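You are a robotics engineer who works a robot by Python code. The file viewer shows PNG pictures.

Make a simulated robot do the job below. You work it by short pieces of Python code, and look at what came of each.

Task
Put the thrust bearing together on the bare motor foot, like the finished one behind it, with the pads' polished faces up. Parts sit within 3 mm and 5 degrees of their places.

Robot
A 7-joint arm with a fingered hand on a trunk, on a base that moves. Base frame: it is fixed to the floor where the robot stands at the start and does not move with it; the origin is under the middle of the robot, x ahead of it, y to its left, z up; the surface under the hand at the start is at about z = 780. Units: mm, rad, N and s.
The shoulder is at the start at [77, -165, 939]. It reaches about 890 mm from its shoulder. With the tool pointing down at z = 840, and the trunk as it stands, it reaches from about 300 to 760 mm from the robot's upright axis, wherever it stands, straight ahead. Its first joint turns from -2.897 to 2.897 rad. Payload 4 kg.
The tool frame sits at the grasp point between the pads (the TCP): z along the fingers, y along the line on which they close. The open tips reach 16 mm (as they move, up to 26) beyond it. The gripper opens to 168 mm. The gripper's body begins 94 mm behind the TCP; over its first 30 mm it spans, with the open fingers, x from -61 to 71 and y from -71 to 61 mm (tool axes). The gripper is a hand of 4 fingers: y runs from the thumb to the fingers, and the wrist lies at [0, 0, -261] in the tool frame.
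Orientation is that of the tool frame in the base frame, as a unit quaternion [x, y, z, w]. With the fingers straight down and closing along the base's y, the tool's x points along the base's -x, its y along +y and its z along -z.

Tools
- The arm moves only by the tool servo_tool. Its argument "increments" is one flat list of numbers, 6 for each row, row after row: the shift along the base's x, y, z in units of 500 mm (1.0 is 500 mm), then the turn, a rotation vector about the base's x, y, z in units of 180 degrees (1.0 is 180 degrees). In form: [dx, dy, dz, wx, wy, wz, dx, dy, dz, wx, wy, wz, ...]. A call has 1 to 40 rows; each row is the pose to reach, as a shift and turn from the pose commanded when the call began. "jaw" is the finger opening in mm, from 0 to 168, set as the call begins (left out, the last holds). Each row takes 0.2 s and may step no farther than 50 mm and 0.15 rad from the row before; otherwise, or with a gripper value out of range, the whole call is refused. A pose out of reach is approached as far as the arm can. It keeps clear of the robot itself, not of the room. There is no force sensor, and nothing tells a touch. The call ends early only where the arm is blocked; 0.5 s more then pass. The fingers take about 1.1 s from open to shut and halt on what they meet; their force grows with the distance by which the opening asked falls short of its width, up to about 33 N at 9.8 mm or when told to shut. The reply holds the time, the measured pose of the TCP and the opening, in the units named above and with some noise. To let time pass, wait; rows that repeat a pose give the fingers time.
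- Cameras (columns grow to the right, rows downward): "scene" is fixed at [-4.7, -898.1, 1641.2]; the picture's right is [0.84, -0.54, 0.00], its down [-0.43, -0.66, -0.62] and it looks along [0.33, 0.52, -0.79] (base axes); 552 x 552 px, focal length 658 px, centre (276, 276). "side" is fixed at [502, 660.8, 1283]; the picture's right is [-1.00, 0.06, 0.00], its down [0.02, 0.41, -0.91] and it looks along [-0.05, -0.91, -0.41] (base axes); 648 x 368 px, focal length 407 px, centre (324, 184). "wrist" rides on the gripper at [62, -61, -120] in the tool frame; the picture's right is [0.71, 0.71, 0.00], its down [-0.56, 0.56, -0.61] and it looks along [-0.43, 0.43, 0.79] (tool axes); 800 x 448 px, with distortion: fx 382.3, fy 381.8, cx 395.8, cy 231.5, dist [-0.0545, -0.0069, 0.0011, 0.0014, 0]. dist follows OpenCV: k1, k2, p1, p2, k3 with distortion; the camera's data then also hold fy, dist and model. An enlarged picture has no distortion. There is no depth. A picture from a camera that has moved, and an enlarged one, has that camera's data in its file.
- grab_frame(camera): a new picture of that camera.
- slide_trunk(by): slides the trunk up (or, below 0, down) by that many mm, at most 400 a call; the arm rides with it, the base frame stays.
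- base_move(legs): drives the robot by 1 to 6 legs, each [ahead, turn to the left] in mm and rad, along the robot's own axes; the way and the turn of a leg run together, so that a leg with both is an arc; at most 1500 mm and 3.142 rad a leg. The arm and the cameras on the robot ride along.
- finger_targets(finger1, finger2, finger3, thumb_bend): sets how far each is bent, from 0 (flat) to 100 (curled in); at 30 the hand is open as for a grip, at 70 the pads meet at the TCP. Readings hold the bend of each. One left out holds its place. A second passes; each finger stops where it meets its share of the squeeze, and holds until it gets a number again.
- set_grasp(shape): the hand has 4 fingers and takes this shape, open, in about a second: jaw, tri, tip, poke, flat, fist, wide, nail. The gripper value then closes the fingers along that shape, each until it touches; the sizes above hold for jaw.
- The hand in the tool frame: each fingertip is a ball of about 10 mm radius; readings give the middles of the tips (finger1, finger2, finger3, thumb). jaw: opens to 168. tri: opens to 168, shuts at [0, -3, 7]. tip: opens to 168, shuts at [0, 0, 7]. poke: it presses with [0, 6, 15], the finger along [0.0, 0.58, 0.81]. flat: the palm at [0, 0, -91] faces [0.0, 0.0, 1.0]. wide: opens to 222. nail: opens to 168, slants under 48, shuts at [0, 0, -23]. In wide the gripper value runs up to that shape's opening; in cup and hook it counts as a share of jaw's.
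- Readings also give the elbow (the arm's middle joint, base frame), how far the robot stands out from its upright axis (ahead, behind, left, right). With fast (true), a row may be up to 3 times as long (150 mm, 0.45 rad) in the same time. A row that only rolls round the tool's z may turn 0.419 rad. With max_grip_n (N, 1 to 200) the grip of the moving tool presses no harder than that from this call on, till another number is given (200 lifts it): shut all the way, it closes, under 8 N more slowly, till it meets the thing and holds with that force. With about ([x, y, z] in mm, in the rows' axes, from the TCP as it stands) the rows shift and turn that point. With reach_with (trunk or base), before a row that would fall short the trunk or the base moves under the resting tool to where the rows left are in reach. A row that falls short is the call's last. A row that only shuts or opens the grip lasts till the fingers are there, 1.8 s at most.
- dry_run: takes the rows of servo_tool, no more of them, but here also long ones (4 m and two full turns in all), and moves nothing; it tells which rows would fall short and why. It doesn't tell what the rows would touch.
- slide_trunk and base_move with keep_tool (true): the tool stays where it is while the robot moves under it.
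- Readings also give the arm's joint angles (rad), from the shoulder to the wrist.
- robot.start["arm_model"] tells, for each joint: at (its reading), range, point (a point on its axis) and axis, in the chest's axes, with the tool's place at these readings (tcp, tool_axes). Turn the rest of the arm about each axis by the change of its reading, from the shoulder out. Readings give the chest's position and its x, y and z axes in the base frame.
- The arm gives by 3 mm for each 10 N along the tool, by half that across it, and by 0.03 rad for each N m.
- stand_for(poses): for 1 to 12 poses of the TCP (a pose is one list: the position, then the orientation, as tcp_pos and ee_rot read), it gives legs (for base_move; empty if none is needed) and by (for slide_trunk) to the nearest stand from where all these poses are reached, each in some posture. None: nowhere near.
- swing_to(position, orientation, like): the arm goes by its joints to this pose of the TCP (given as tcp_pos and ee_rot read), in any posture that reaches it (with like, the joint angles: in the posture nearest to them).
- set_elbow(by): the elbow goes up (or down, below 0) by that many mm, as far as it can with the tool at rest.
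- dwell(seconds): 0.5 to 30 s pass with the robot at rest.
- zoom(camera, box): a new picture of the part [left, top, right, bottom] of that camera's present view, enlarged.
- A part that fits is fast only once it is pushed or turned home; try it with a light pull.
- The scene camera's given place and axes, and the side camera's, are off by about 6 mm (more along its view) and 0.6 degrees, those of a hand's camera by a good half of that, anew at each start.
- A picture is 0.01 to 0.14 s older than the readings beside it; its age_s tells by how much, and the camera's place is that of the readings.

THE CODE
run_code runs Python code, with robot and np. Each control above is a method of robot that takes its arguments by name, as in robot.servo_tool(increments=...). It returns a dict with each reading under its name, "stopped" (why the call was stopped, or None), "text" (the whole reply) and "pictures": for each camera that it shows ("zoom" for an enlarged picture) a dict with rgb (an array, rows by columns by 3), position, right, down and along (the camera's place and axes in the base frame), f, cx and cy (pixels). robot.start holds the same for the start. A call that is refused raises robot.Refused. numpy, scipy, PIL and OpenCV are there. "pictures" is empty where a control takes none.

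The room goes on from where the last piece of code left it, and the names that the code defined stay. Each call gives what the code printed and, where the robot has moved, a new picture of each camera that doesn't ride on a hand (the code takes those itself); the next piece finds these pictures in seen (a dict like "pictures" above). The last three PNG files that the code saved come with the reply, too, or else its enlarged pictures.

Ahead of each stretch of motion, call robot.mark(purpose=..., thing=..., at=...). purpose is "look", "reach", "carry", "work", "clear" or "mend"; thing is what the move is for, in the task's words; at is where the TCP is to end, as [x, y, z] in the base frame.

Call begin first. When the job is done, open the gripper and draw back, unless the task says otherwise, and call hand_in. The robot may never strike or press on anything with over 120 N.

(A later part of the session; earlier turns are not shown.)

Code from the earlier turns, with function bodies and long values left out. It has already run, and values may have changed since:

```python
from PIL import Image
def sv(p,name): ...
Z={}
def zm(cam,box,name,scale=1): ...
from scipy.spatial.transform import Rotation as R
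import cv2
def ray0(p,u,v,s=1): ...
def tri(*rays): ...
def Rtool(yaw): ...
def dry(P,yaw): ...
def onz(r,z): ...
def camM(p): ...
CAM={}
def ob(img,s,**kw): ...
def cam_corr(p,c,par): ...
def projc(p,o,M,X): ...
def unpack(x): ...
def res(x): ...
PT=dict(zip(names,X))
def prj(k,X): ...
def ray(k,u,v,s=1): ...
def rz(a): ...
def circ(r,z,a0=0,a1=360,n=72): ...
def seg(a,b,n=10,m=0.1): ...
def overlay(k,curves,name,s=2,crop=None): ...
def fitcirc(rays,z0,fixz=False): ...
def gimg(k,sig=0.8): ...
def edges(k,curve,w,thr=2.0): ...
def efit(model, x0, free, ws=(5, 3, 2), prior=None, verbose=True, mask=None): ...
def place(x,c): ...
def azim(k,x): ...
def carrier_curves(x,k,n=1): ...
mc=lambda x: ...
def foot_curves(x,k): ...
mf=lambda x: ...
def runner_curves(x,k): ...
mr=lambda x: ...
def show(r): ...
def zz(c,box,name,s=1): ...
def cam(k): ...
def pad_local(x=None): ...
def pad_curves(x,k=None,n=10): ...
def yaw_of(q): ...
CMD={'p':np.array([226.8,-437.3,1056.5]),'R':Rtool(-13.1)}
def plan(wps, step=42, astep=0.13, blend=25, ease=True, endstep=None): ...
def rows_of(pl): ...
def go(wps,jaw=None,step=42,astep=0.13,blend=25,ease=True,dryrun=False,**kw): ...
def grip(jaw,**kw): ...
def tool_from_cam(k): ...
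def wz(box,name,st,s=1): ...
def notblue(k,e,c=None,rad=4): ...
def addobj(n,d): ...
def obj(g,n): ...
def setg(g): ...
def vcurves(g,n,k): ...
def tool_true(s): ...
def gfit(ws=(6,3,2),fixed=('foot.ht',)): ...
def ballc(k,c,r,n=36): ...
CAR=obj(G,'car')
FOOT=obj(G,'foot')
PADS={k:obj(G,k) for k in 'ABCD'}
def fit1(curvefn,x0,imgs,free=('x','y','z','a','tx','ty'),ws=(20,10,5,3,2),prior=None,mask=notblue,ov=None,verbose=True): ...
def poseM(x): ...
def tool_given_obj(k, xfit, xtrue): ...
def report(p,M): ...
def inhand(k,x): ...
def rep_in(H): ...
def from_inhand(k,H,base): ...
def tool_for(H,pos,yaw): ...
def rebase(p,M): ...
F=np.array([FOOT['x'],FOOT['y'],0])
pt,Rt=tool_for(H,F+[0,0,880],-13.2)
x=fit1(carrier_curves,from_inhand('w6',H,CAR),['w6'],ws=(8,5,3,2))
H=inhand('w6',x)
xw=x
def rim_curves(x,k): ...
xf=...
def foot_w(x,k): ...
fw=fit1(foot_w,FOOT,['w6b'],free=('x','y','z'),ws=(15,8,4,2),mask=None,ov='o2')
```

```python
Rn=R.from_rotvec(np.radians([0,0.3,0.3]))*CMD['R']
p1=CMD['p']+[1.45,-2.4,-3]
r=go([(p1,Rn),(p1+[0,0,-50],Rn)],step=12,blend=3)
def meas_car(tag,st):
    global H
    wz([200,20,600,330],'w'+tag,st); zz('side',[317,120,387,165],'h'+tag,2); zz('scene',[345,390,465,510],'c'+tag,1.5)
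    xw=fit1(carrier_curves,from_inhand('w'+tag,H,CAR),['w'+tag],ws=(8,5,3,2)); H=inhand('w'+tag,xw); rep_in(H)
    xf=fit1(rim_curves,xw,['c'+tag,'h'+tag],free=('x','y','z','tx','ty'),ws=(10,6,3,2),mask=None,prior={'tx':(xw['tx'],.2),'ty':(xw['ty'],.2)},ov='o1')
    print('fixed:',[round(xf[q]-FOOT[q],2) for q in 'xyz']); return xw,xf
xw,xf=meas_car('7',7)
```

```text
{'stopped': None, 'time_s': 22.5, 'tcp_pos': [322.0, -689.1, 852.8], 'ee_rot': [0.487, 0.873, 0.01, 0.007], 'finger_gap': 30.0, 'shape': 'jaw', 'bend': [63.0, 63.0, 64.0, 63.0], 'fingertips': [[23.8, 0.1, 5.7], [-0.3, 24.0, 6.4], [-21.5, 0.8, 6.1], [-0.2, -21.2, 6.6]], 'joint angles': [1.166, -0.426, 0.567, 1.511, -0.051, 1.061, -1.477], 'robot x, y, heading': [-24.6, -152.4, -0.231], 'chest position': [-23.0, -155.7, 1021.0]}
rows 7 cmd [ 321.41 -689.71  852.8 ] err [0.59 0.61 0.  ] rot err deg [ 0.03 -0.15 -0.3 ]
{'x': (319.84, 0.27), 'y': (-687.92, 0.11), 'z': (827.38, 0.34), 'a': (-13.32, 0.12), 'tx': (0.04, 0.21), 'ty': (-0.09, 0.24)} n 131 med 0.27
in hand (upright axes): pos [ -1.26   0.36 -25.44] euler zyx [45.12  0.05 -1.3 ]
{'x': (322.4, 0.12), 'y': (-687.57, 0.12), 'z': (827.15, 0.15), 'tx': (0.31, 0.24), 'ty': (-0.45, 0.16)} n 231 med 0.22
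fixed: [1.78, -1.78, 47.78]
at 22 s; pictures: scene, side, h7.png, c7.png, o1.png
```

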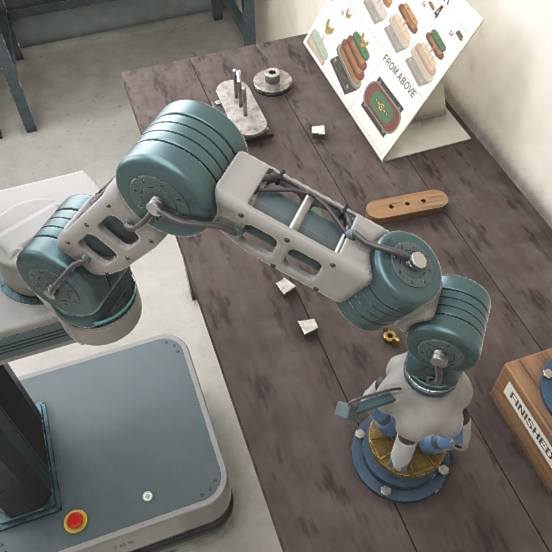

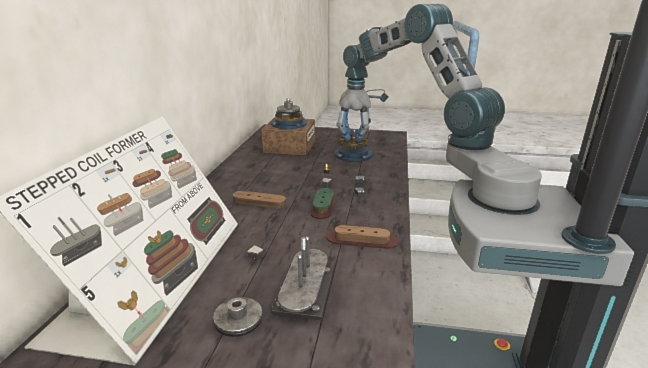

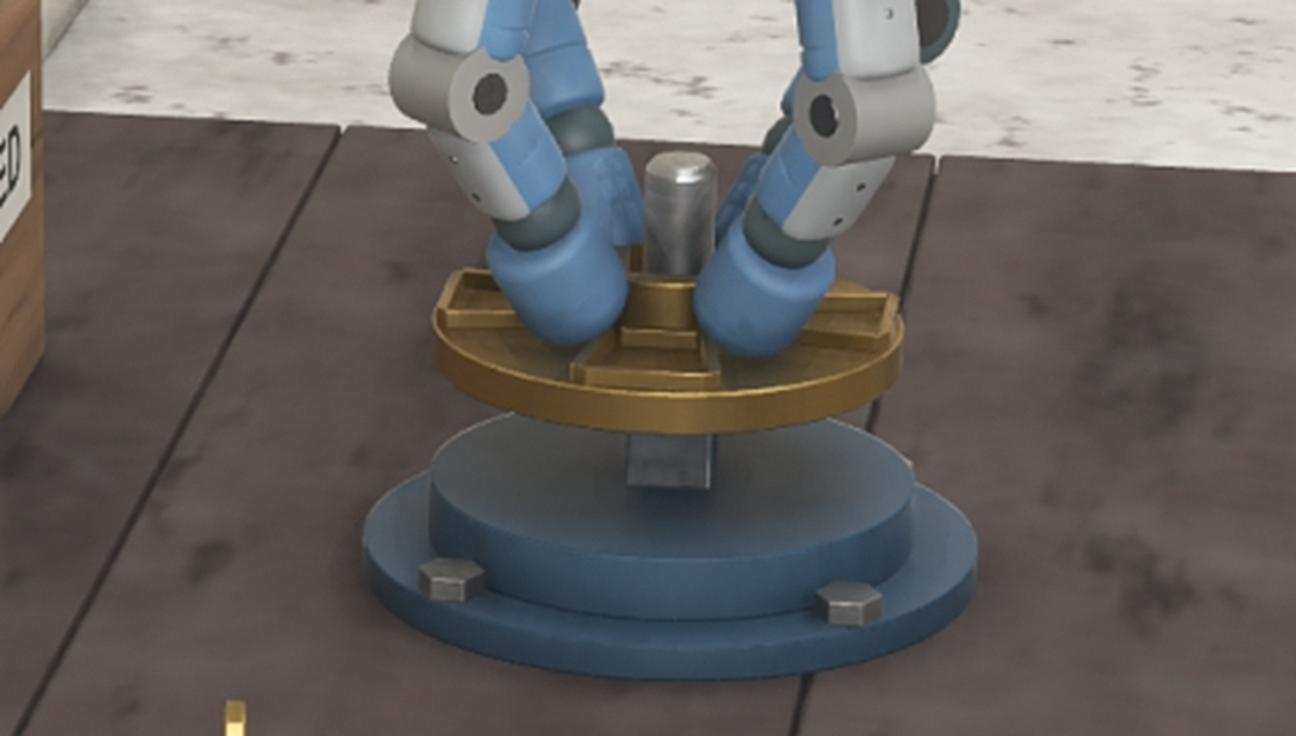

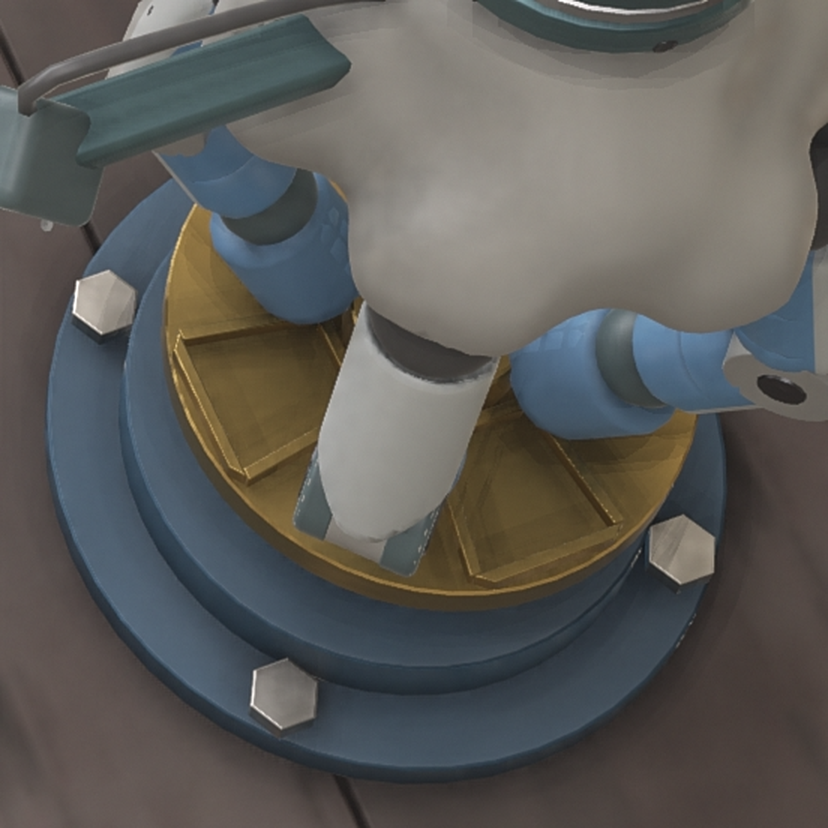

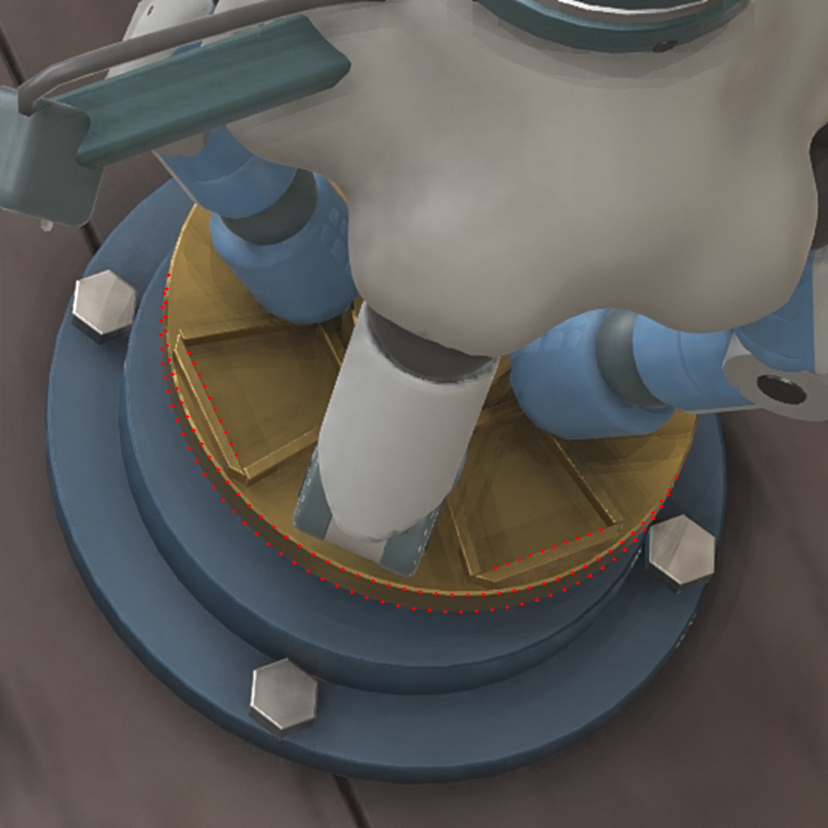

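```python
p1=CMD['p']+[-1.65,1.65,-2]
r=go([(p1,CMD['R']),(p1+[0,0,-10],CMD['R'])],step=4,blend=1,ease=False)
xw,xf=meas_car('8',8)
```

```text
{'stopped': None, 'time_s': 23.8, 'tcp_pos': [319.4, -687.8, 841.4], 'ee_rot': [0.488, 0.873, 0.011, 0.006], 'finger_gap': 30.1, 'shape': 'jaw', 'bend': [63.0, 63.0, 64.0, 63.0], 'fingertips': [[23.8, 0.1, 5.7], [-0.3, 24.0, 6.4], [-21.5, 0.8, 6.1], [-0.4, -22.2, 4.9]], 'joint angles': [1.173, -0.431, 0.576, 1.541, -0.049, 1.021, -1.48], 'robot x, y, heading': [-24.6, -152.4, -0.23], 'chest position': [-22.8, -155.8, 1021.0]}
rows 4 cmd [ 319.76 -688.06  840.8 ] err [-0.36  0.26  0.6 ] rot err deg [ 0.18 -0.1  -0.4 ]
{'x': (318.34, 0.19), 'y': (-685.67, 0.09), 'z': (814.29, 0.25), 'a': (-13.3, 0.11), 'tx': (0.27, 0.2), 'ty': (-0.19, 0.31)} n 122 med 0.26
in hand (upright axes): pos [ -1.09   0.58 -25.74] euler zyx [45.07  0.08 -1.12]
{'x': (320.19, 0.12), 'y': (-686.14, 0.09), 'z': (815.49, 0.14), 'tx': (0.24, 0.18), 'ty': (-0.74, 0.22)} n 231 med 0.3
fixed: [-0.43, -0.34, 36.13]
at 24 s; pictures: scene, side, h8.png, c8.png, o1.png
```

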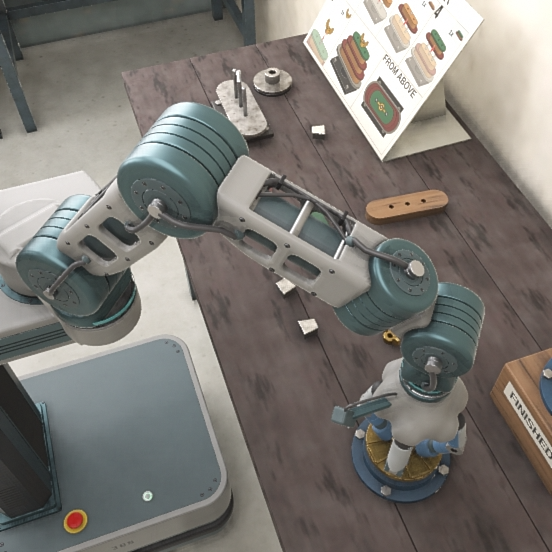

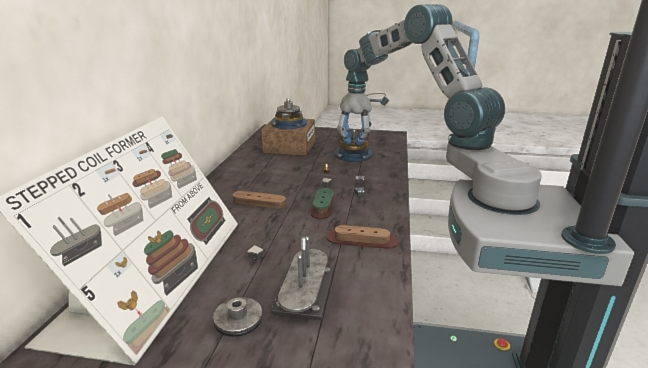

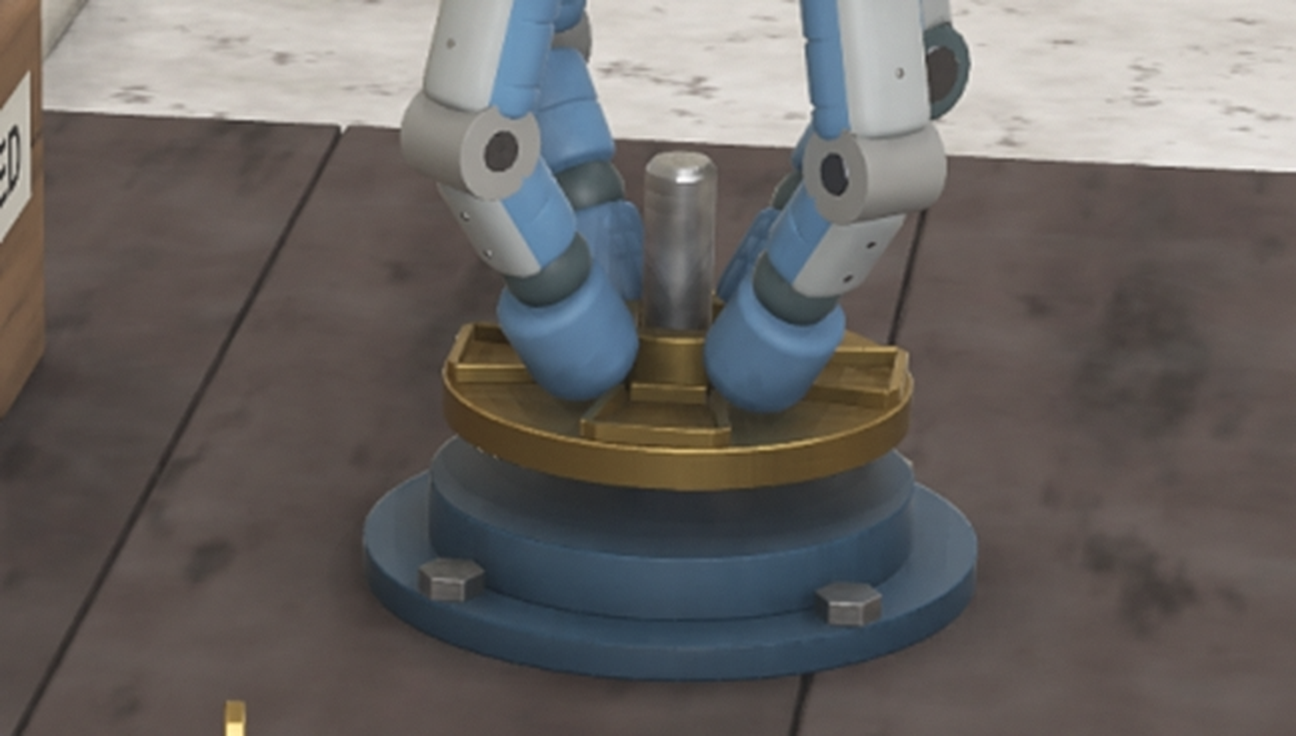

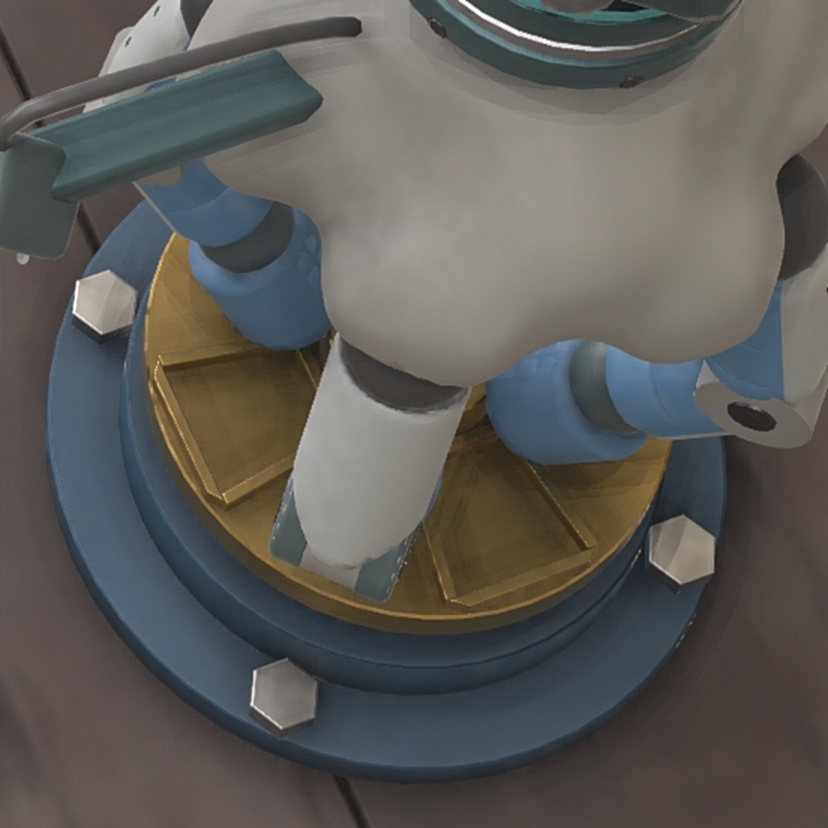

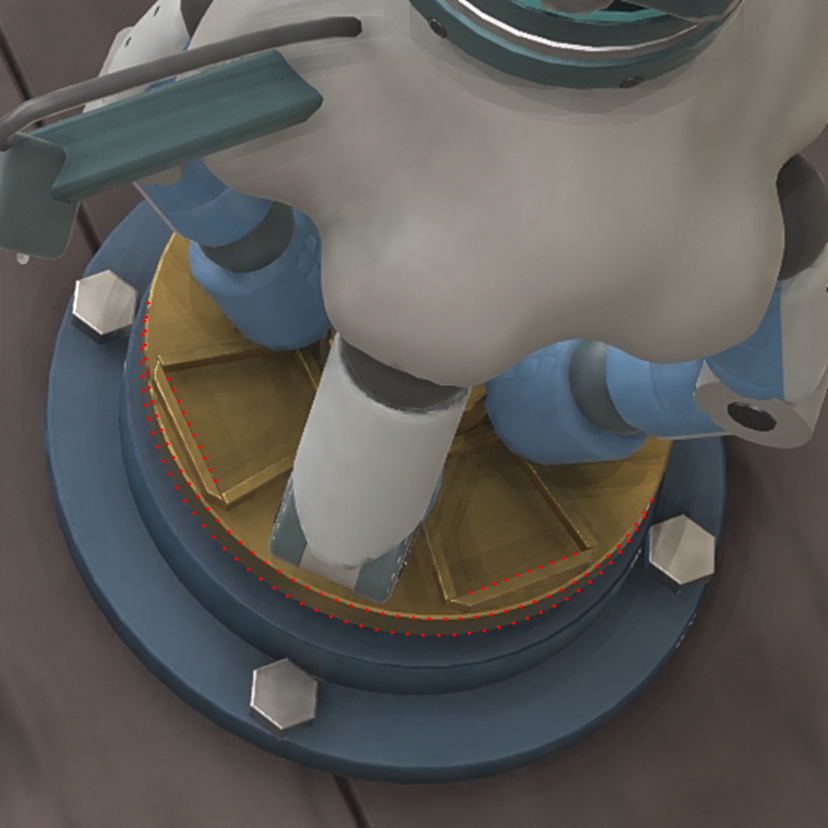

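```python
r=go([(CMD['p']+[0.35,0.3,-14.4],CMD['R'])],step=5,ease=False)
xw,xf=meas_car('9',9)
```

```text
{'stopped': None, 'time_s': 25.0, 'tcp_pos': [319.6, -687.1, 829.0], 'ee_rot': [0.488, 0.873, 0.01, 0.005], 'finger_gap': 30.0, 'shape': 'jaw', 'bend': [63.0, 63.0, 64.0, 63.0], 'fingertips': [[23.8, 0.1, 5.7], [-0.3, 24.0, 6.4], [-21.5, 0.8, 6.1], [-0.4, -22.2, 4.9]], 'joint angles': [1.171, -0.433, 0.599, 1.557, -0.042, 0.983, -1.482], 'robot x, y, heading': [-24.6, -152.4, -0.23], 'chest position': [-22.8, -155.7, 1021.1]}
rows 3 cmd [ 320.11 -687.76  826.4 ] err [-0.51  0.66  2.6 ] rot err deg [ 0.14  0.05 -0.4 ]
{'x': (319.28, 0.21), 'y': (-685.47, 0.11), 'z': (802.49, 0.27), 'a': (-13.31, 0.13), 'tx': (-0.17, 0.23), 'ty': (0.09, 0.3)} n 113 med 0.25
in hand (upright axes): pos [ -1.07   0.46 -25.79] euler zyx [45.13  0.01 -1.56]
{'x': (320.09, 0.13), 'y': (-686.3, 0.14), 'z': (801.85, 0.16), 'tx': (-0.37, 0.27), 'ty': (-0.16, 0.18)} n 229 med 0.24
fixed: [-0.53, -0.51, 22.48]
at 25 s; pictures: scene, side, h9.png, c9.png, o1.png
```

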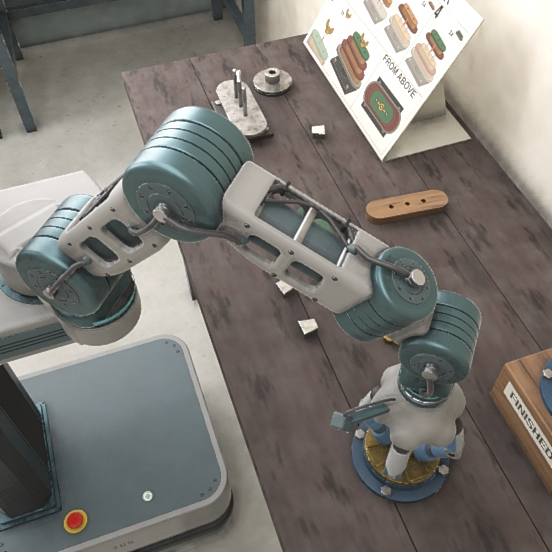

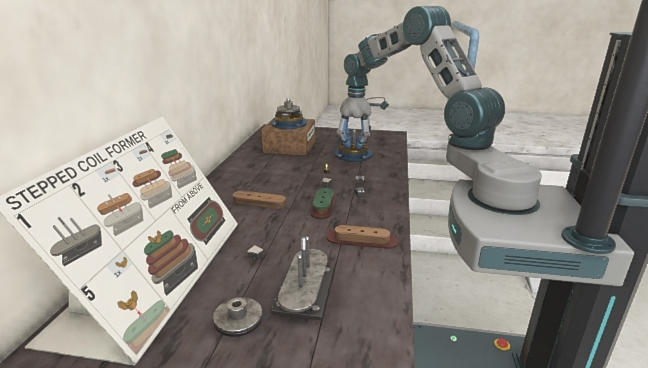

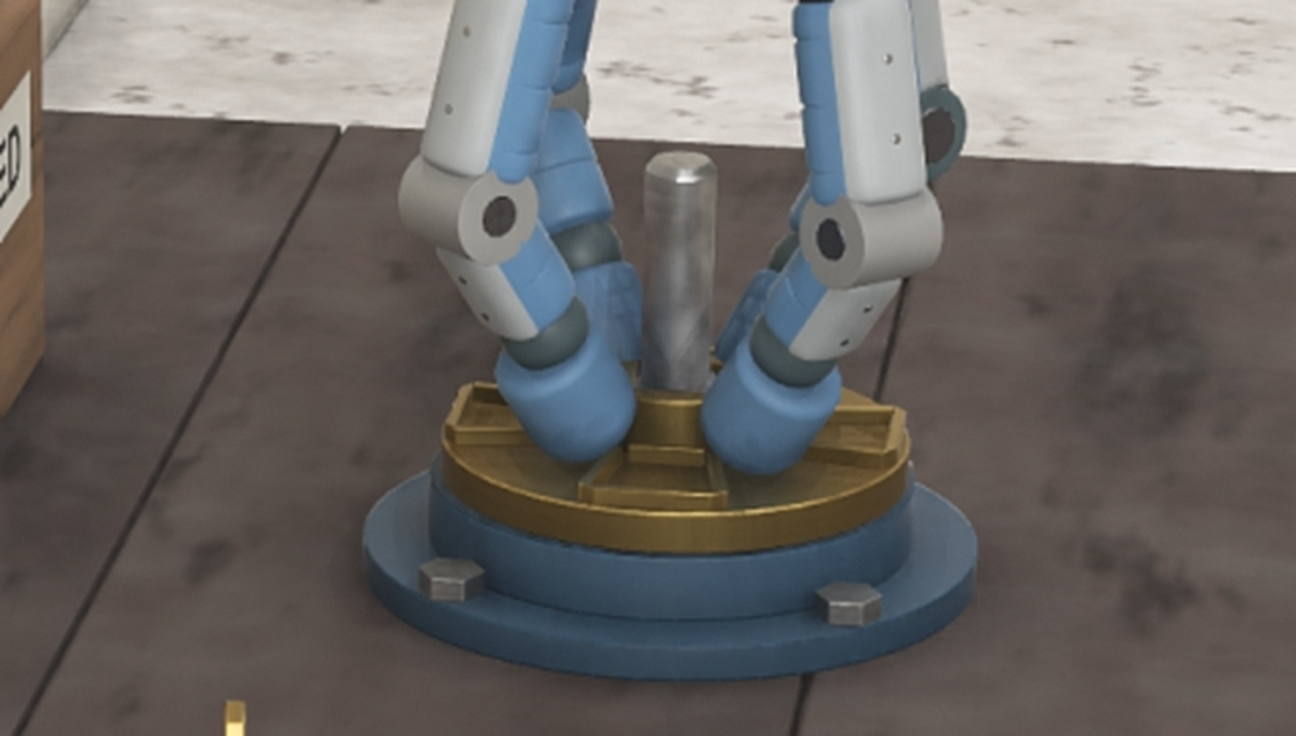

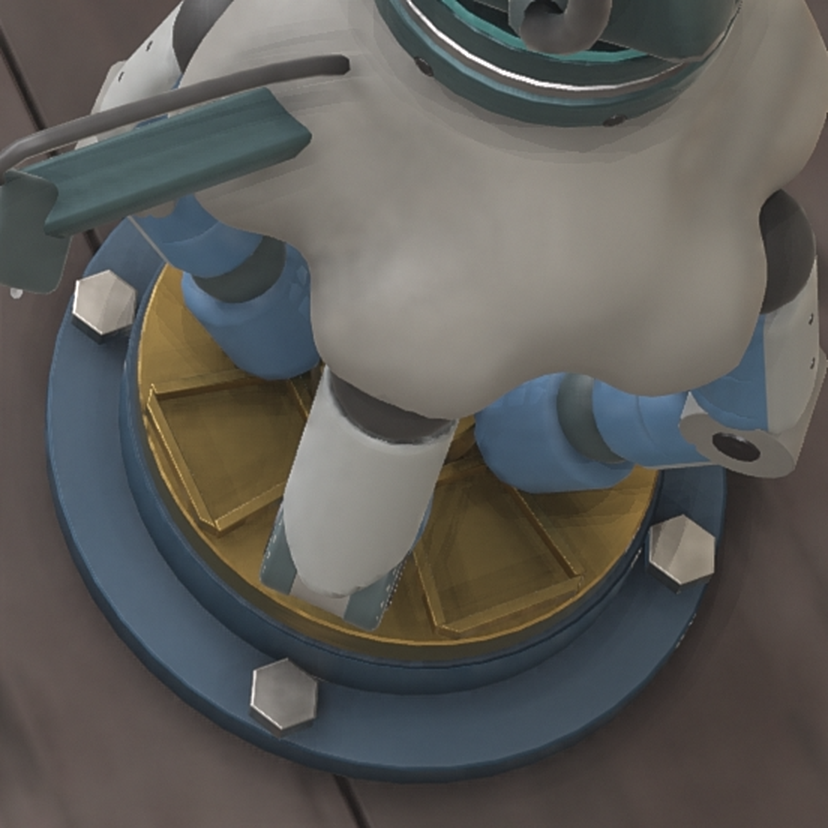

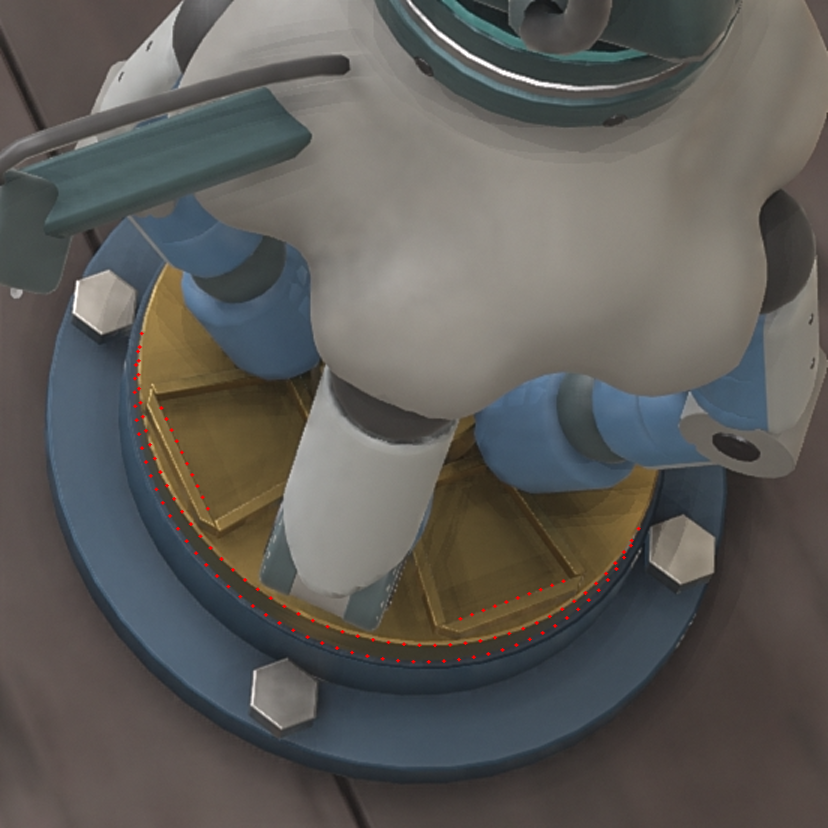

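```python
robot.mark(purpose='clear',thing='pad carrier',at=[322,-660,915])
r=grip(52)
CMD['p']=CMD['p']+[0,0,2.0]
r=go([(CMD['p']+[0,0,78],Rtool(-58)),([322,-640,918],Rtool(-50))],step=36,blend=12)
robot.mark(purpose='reach',thing='first pad',at=[330,-451.5,798])
r=robot.set_grasp(shape='tip'); show(r)
wz([0,0,800,448],'w10',10,1.5)
zz('side',[290,75,420,170],'h10',2)
```

```text
{'stopped': None, 'time_s': 27.1, 'tcp_pos': [319.3, -686.7, 830.8], 'ee_rot': [0.488, 0.873, 0.01, 0.005], 'finger_gap': 51.2, 'shape': 'jaw', 'bend': [57.0, 56.0, 56.0, 58.0], 'fingertips': [[36.7, 0.4, 7.0], [-0.5, 39.2, 8.1], [-38.9, 1.1, 8.0], [0.5, -34.5, 7.1]], 'joint angles': [1.171, -0.433, 0.597, 1.557, -0.042, 0.984, -1.485], 'robot x, y, heading': [-24.6, -152.4, -0.23], 'chest position': [-23.2, -154.9, 1021.2]}
{'stopped': None, 'time_s': 29.0, 'tcp_pos': [321.8, -638.3, 917.8], 'ee_rot': [0.427, 0.904, 0.0, 0.001], 'finger_gap': 53.3, 'shape': 'jaw', 'bend': [58.0, 58.0, 58.0, 57.0], 'fingertips': [[34.6, 0.2, 7.4], [0.3, 34.7, 6.9], [-35.7, -0.3, 6.8], [0.2, -35.1, 6.2]], 'joint angles': [1.147, -0.494, 0.339, 1.634, -0.003, 1.168, -1.566], 'robot x, y, heading': [-24.6, -152.4, -0.23], 'chest position': [-23.1, -155.4, 1021.0]}
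rows 6 cmd [ 322. -640.  918.] err [-0.2  1.7 -0.2] rot err deg [-0.12 -0.15 -0.57]
{'stopped': None, 'time_s': 29.9, 'tcp_pos': [321.7, -638.6, 917.8], 'ee_rot': [0.427, 0.904, 0.0, 0.001], 'finger_gap': 167.8, 'shape': 'tip', 'bend': [8.0, 31.0, 8.0, 30.0], 'fingertips': [[120.5, 0.2, -10.4], [-0.4, 91.4, 7.2], [-120.2, 0.5, -9.9], [-0.2, -93.7, 6.9]], 'joint angles': [1.147, -0.494, 0.339, 1.632, -0.003, 1.169, -1.566], 'robot x, y, heading': [-24.6, -152.4, -0.231], 'chest position': [-23.1, -155.4, 1021.0]}
at 30 s; pictures: scene, side, w10.png, h10.png
```

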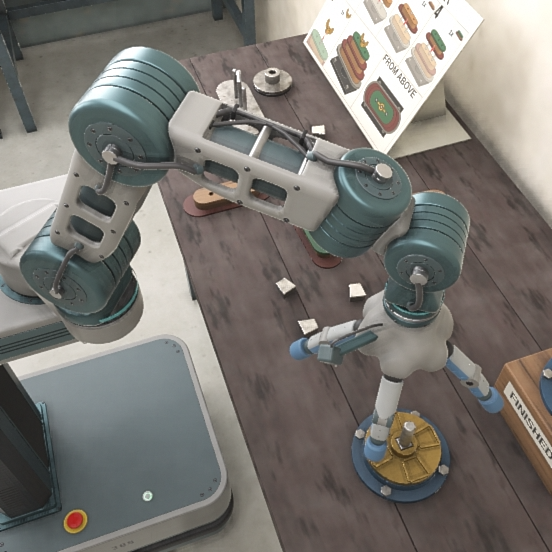

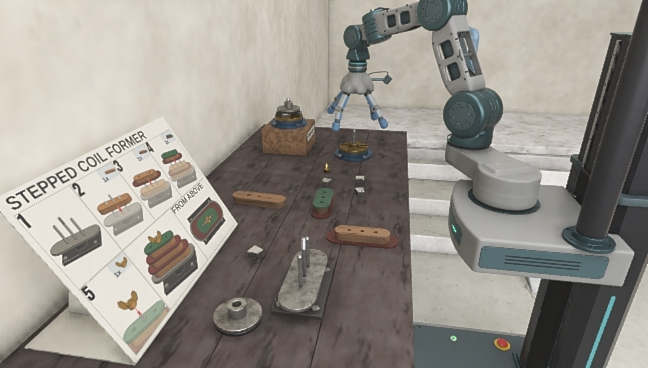

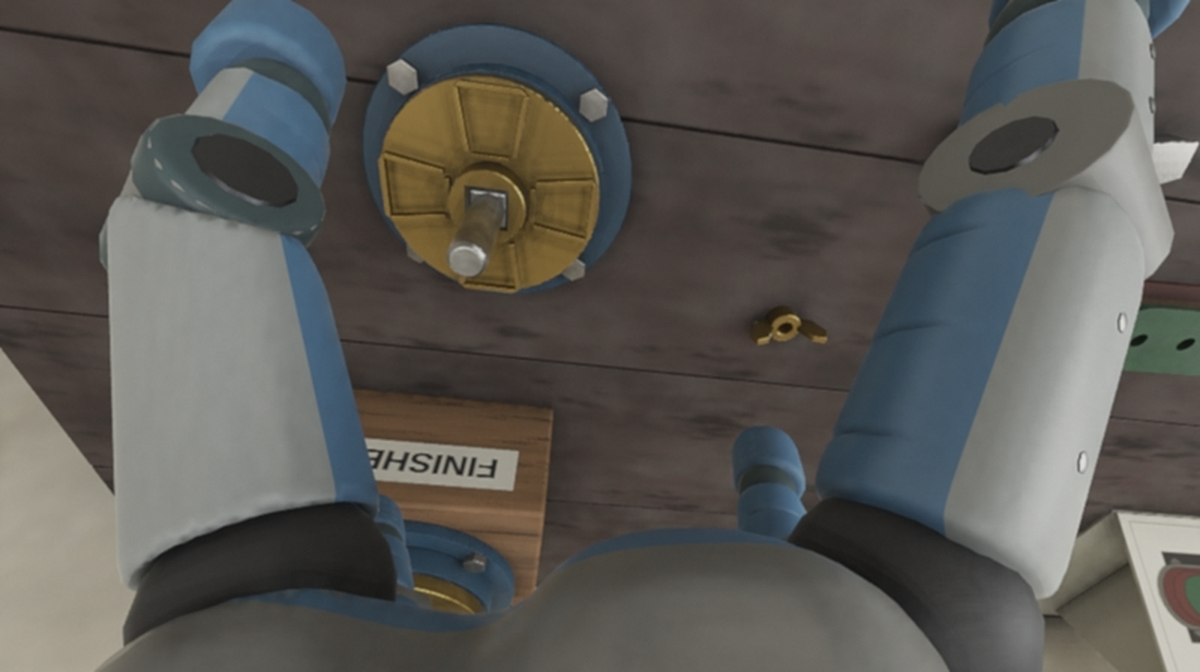

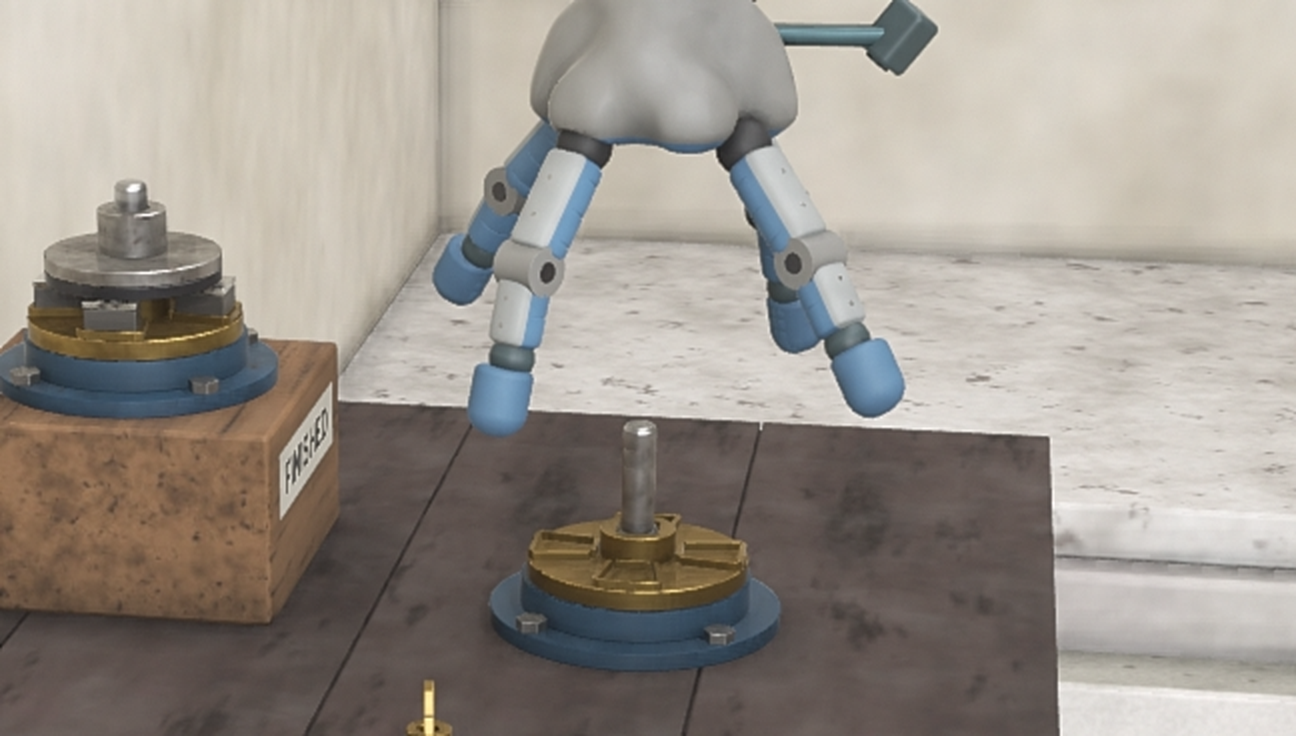

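```python
zz('scene',[345,395,465,515],'cc',2); zz('side',[317,125,387,165],'cs',2); wz([230,10,430,205],'w10a',10)
CF=fit1(carrier_curves,{**CAR,'x':320.1,'y':-686.3,'z':801.85,'a':-13.3},['cc','cs'],free=('x','y','z','a'),ws=(3,2,2),mask=None,ov='o1')
def add_inner(x,k):
    return [place(x,seg([x['ri'],-8,x['hw']],[x['ri'],8,x['hw']])@rz(90*q).T) for q in range(4)]
xx=fit1(carrier_curves,CF,['w10a'],ws=(10,5,3,2),mask=None)
xi=fit1(add_inner,{**xx,'ri':19.6},['w10a'],free=('ri',),ws=(2,2),mask=None)
overlay('w10a',carrier_curves(xx,'w10a')+add_inner(xi,'w10a'),'o2',2)
CAM['S0']='scene';CAM['D0']='side'
Fc=np.array([FOOT['x'],FOOT['y'],0])
for uv in [(271,621),(338,515)]: print('box bottom',(onz(ray('h10',*uv,2),779.4)-Fc)@rz(-13.2))
print('box top',[(v-Fc)@rz(-13.2) for v in [tri(ray('h10',266,438,2),ray('S0',1013,726,2))[0]]])
print('box scene',(onz(ray('S0',982,787,2),779.4)-Fc)@rz(-13.2))
print('former base corner',tri(ray('run2',407,460,1.5),ray('w0a',510,178,1.5)))
for uv in [(76,160),(380,380),(130,115),(300,290)]: print('green edge',(onz(ray('w0b',*uv,1.5),807)-PT['g1'])@rz(78.6))
```

```text
{'x': (320.07, 0.04), 'y': (-686.11, 0.03), 'z': (801.85, 0.04), 'a': (-13.24, 0.07)} n 573 med 0.26
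{'x': (318.18, 0.08), 'y': (-687.33, 0.07), 'z': (800.79, 0.19), 'a': (-13.31, 0.09), 'tx': (-0.35, 0.16), 'ty': (-0.05, 0.16)} n 287 med 0.26
{'ri': (19.69, 0.13)} n 17 med 0.41
box bottom [163.    29.98 779.4 ]
box bottom [ 161.77 -123.74  779.4 ]
box top [array([162.15,  39.17, 869.17])]
box scene [165.02  40.5  779.4 ]
former base corner (array([531.31, -34.35, 786.64]), [0.42, 0.42])
green edge [-43.26   3.1   -0.47]
green edge [40.78 25.88 -0.47]
green edge [-42.62  22.89  -0.47]
green edge [10.92 25.88 -0.47]
at 30 s; pictures: w10a.png, o1.png, o2.png
```

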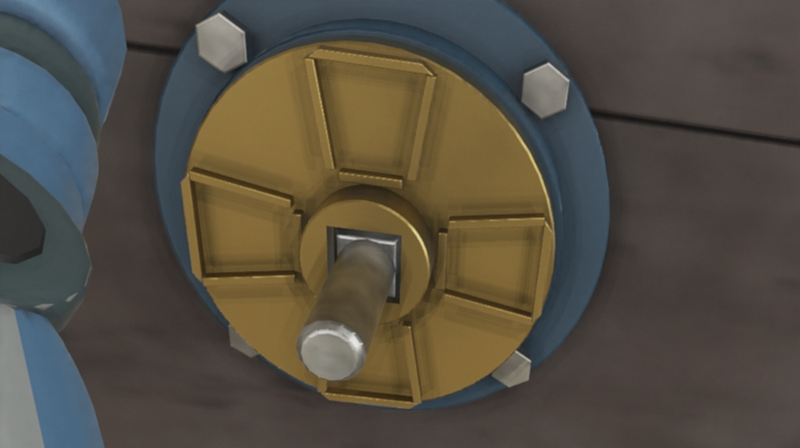

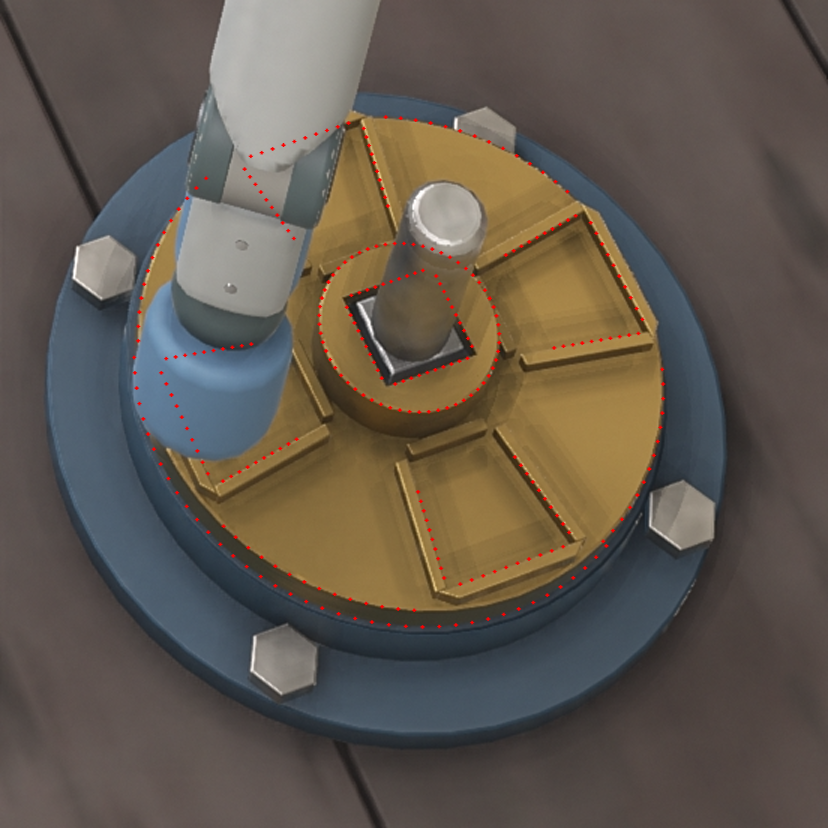

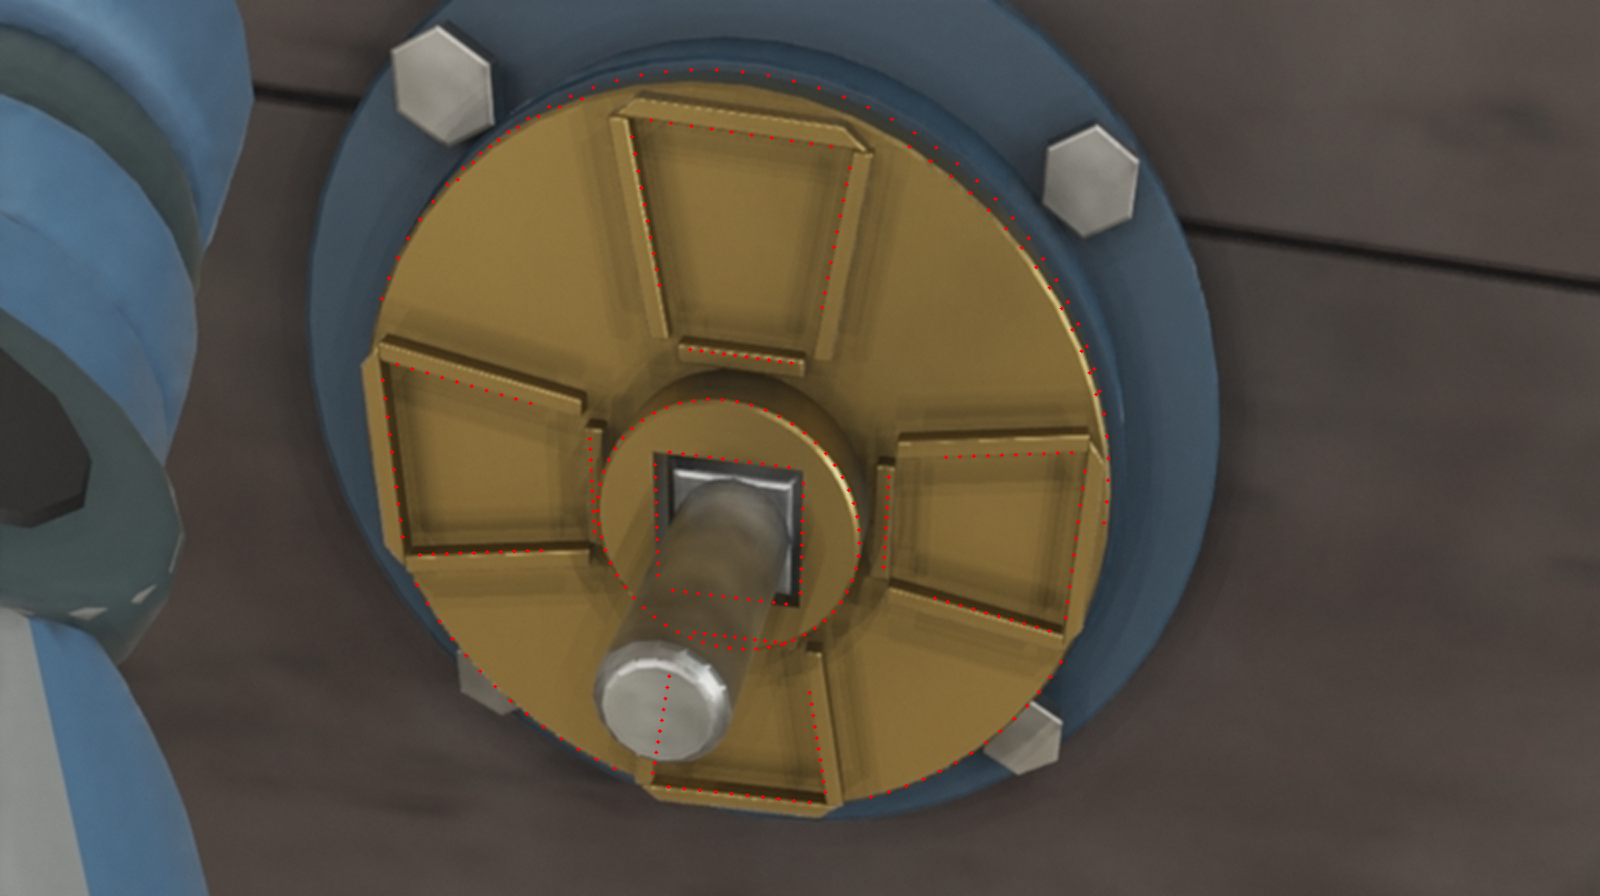

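```python
def rect(k,x,zloc,cx=0,cy=0,half=20,ppm=20):
    g=(np.arange(2*half*ppm)+.5)/ppm-half; U,V=np.meshgrid(g+cx,cy-g)
    P=place(x,np.c_[U.ravel(),V.ravel(),np.full(U.size,zloc)]); uv=prj(k,P)
    im=cv2.remap(Z[k]['rgb'],uv[:,0].reshape(U.shape).astype(np.float32),uv[:,1].reshape(U.shape).astype(np.float32),cv2.INTER_CUBIC)
    return im
def grid(im,cx,cy,half=20,ppm=20):
    im=im.copy()
    for v in range(-60,61):
        u=int((v-cx+half)*ppm); w=int((cy-v+half)*ppm); L=25 if v%5==0 else 10
        if 0<=u<im.shape[1]:
            cv2.line(im,(u,0),(u,L),(255,0,0),1)
            if v%5==0: cv2.putText(im,str(v),(u-10,42),0,.5,(255,0,0))
        if 0<=w<im.shape[0]:
            cv2.line(im,(0,w),(L,w),(255,0,0),1)
            if v%5==0: cv2.putText(im,str(v),(28,w+5),0,.5,(255,0,0))
    return im
x2=fit1(carrier_curves,CAR,['w2a'],ws=(3,2))
a=grid(rect('w2a',{**x2,'a':x2['a']+180},12.5,32,0),32,0); b=grid(rect('w2a',{**x2,'a':x2['a']+180},8.3,32,0),32,0)
Image.fromarray(np.hstack([a,b])).save('o1.png')
def pad_base(x,k):
    P=pad_local(x); P[:,2]=x.get('zb',0); o=cam(k)[0]; out=[]
    for i in range(4):
        c=place(x,seg(P[i],P[(i+1)%4])); d=c[-1]-c[0]; n=np.array([d[1],-d[0],0])
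        if n@(o-c[0])/np.linalg.norm(n)/np.linalg.norm(o-c[0])>0.15: out.append(c)
    return out
for n in 'ABC':
    efit(lambda x:[(k,c) for k in ('pads','pads_s','w1a') for c in pad_base(x,k)],{**PADS[n],'L':24,'wi':8.5,'wo':12.5},['L','wi','wo'],ws=(3,2,2))
zz('side',[246,244,266,258],'pD',2)
overlay('pD',pad_curves(PADS['D'])+pad_base(PADS['D'],'pD'),'o2',2)
```

```text
{'x': (539.39, 0.08), 'y': (-441.15, 0.04), 'z': (779.82, 0.15), 'a': (6.65, 0.07), 'tx': (-0.09, 0.13), 'ty': (0.05, 0.13)} n 201 med 0.27
{'L': (23.01, 0.28), 'wi': (8.12, 0.17), 'wo': (12.1, 0.17)} n 40 med 0.22
{'L': (24.12, 0.41), 'wi': (6.67, 0.29), 'wo': (12.53, 0.32)} n 32 med 0.62
{'L': (25.85, 0.29), 'wi': (6.93, 0.53), 'wo': (13.24, 0.42)} n 46 med 0.68
at 30 s; pictures: o1.png, pD.png, o2.png
```

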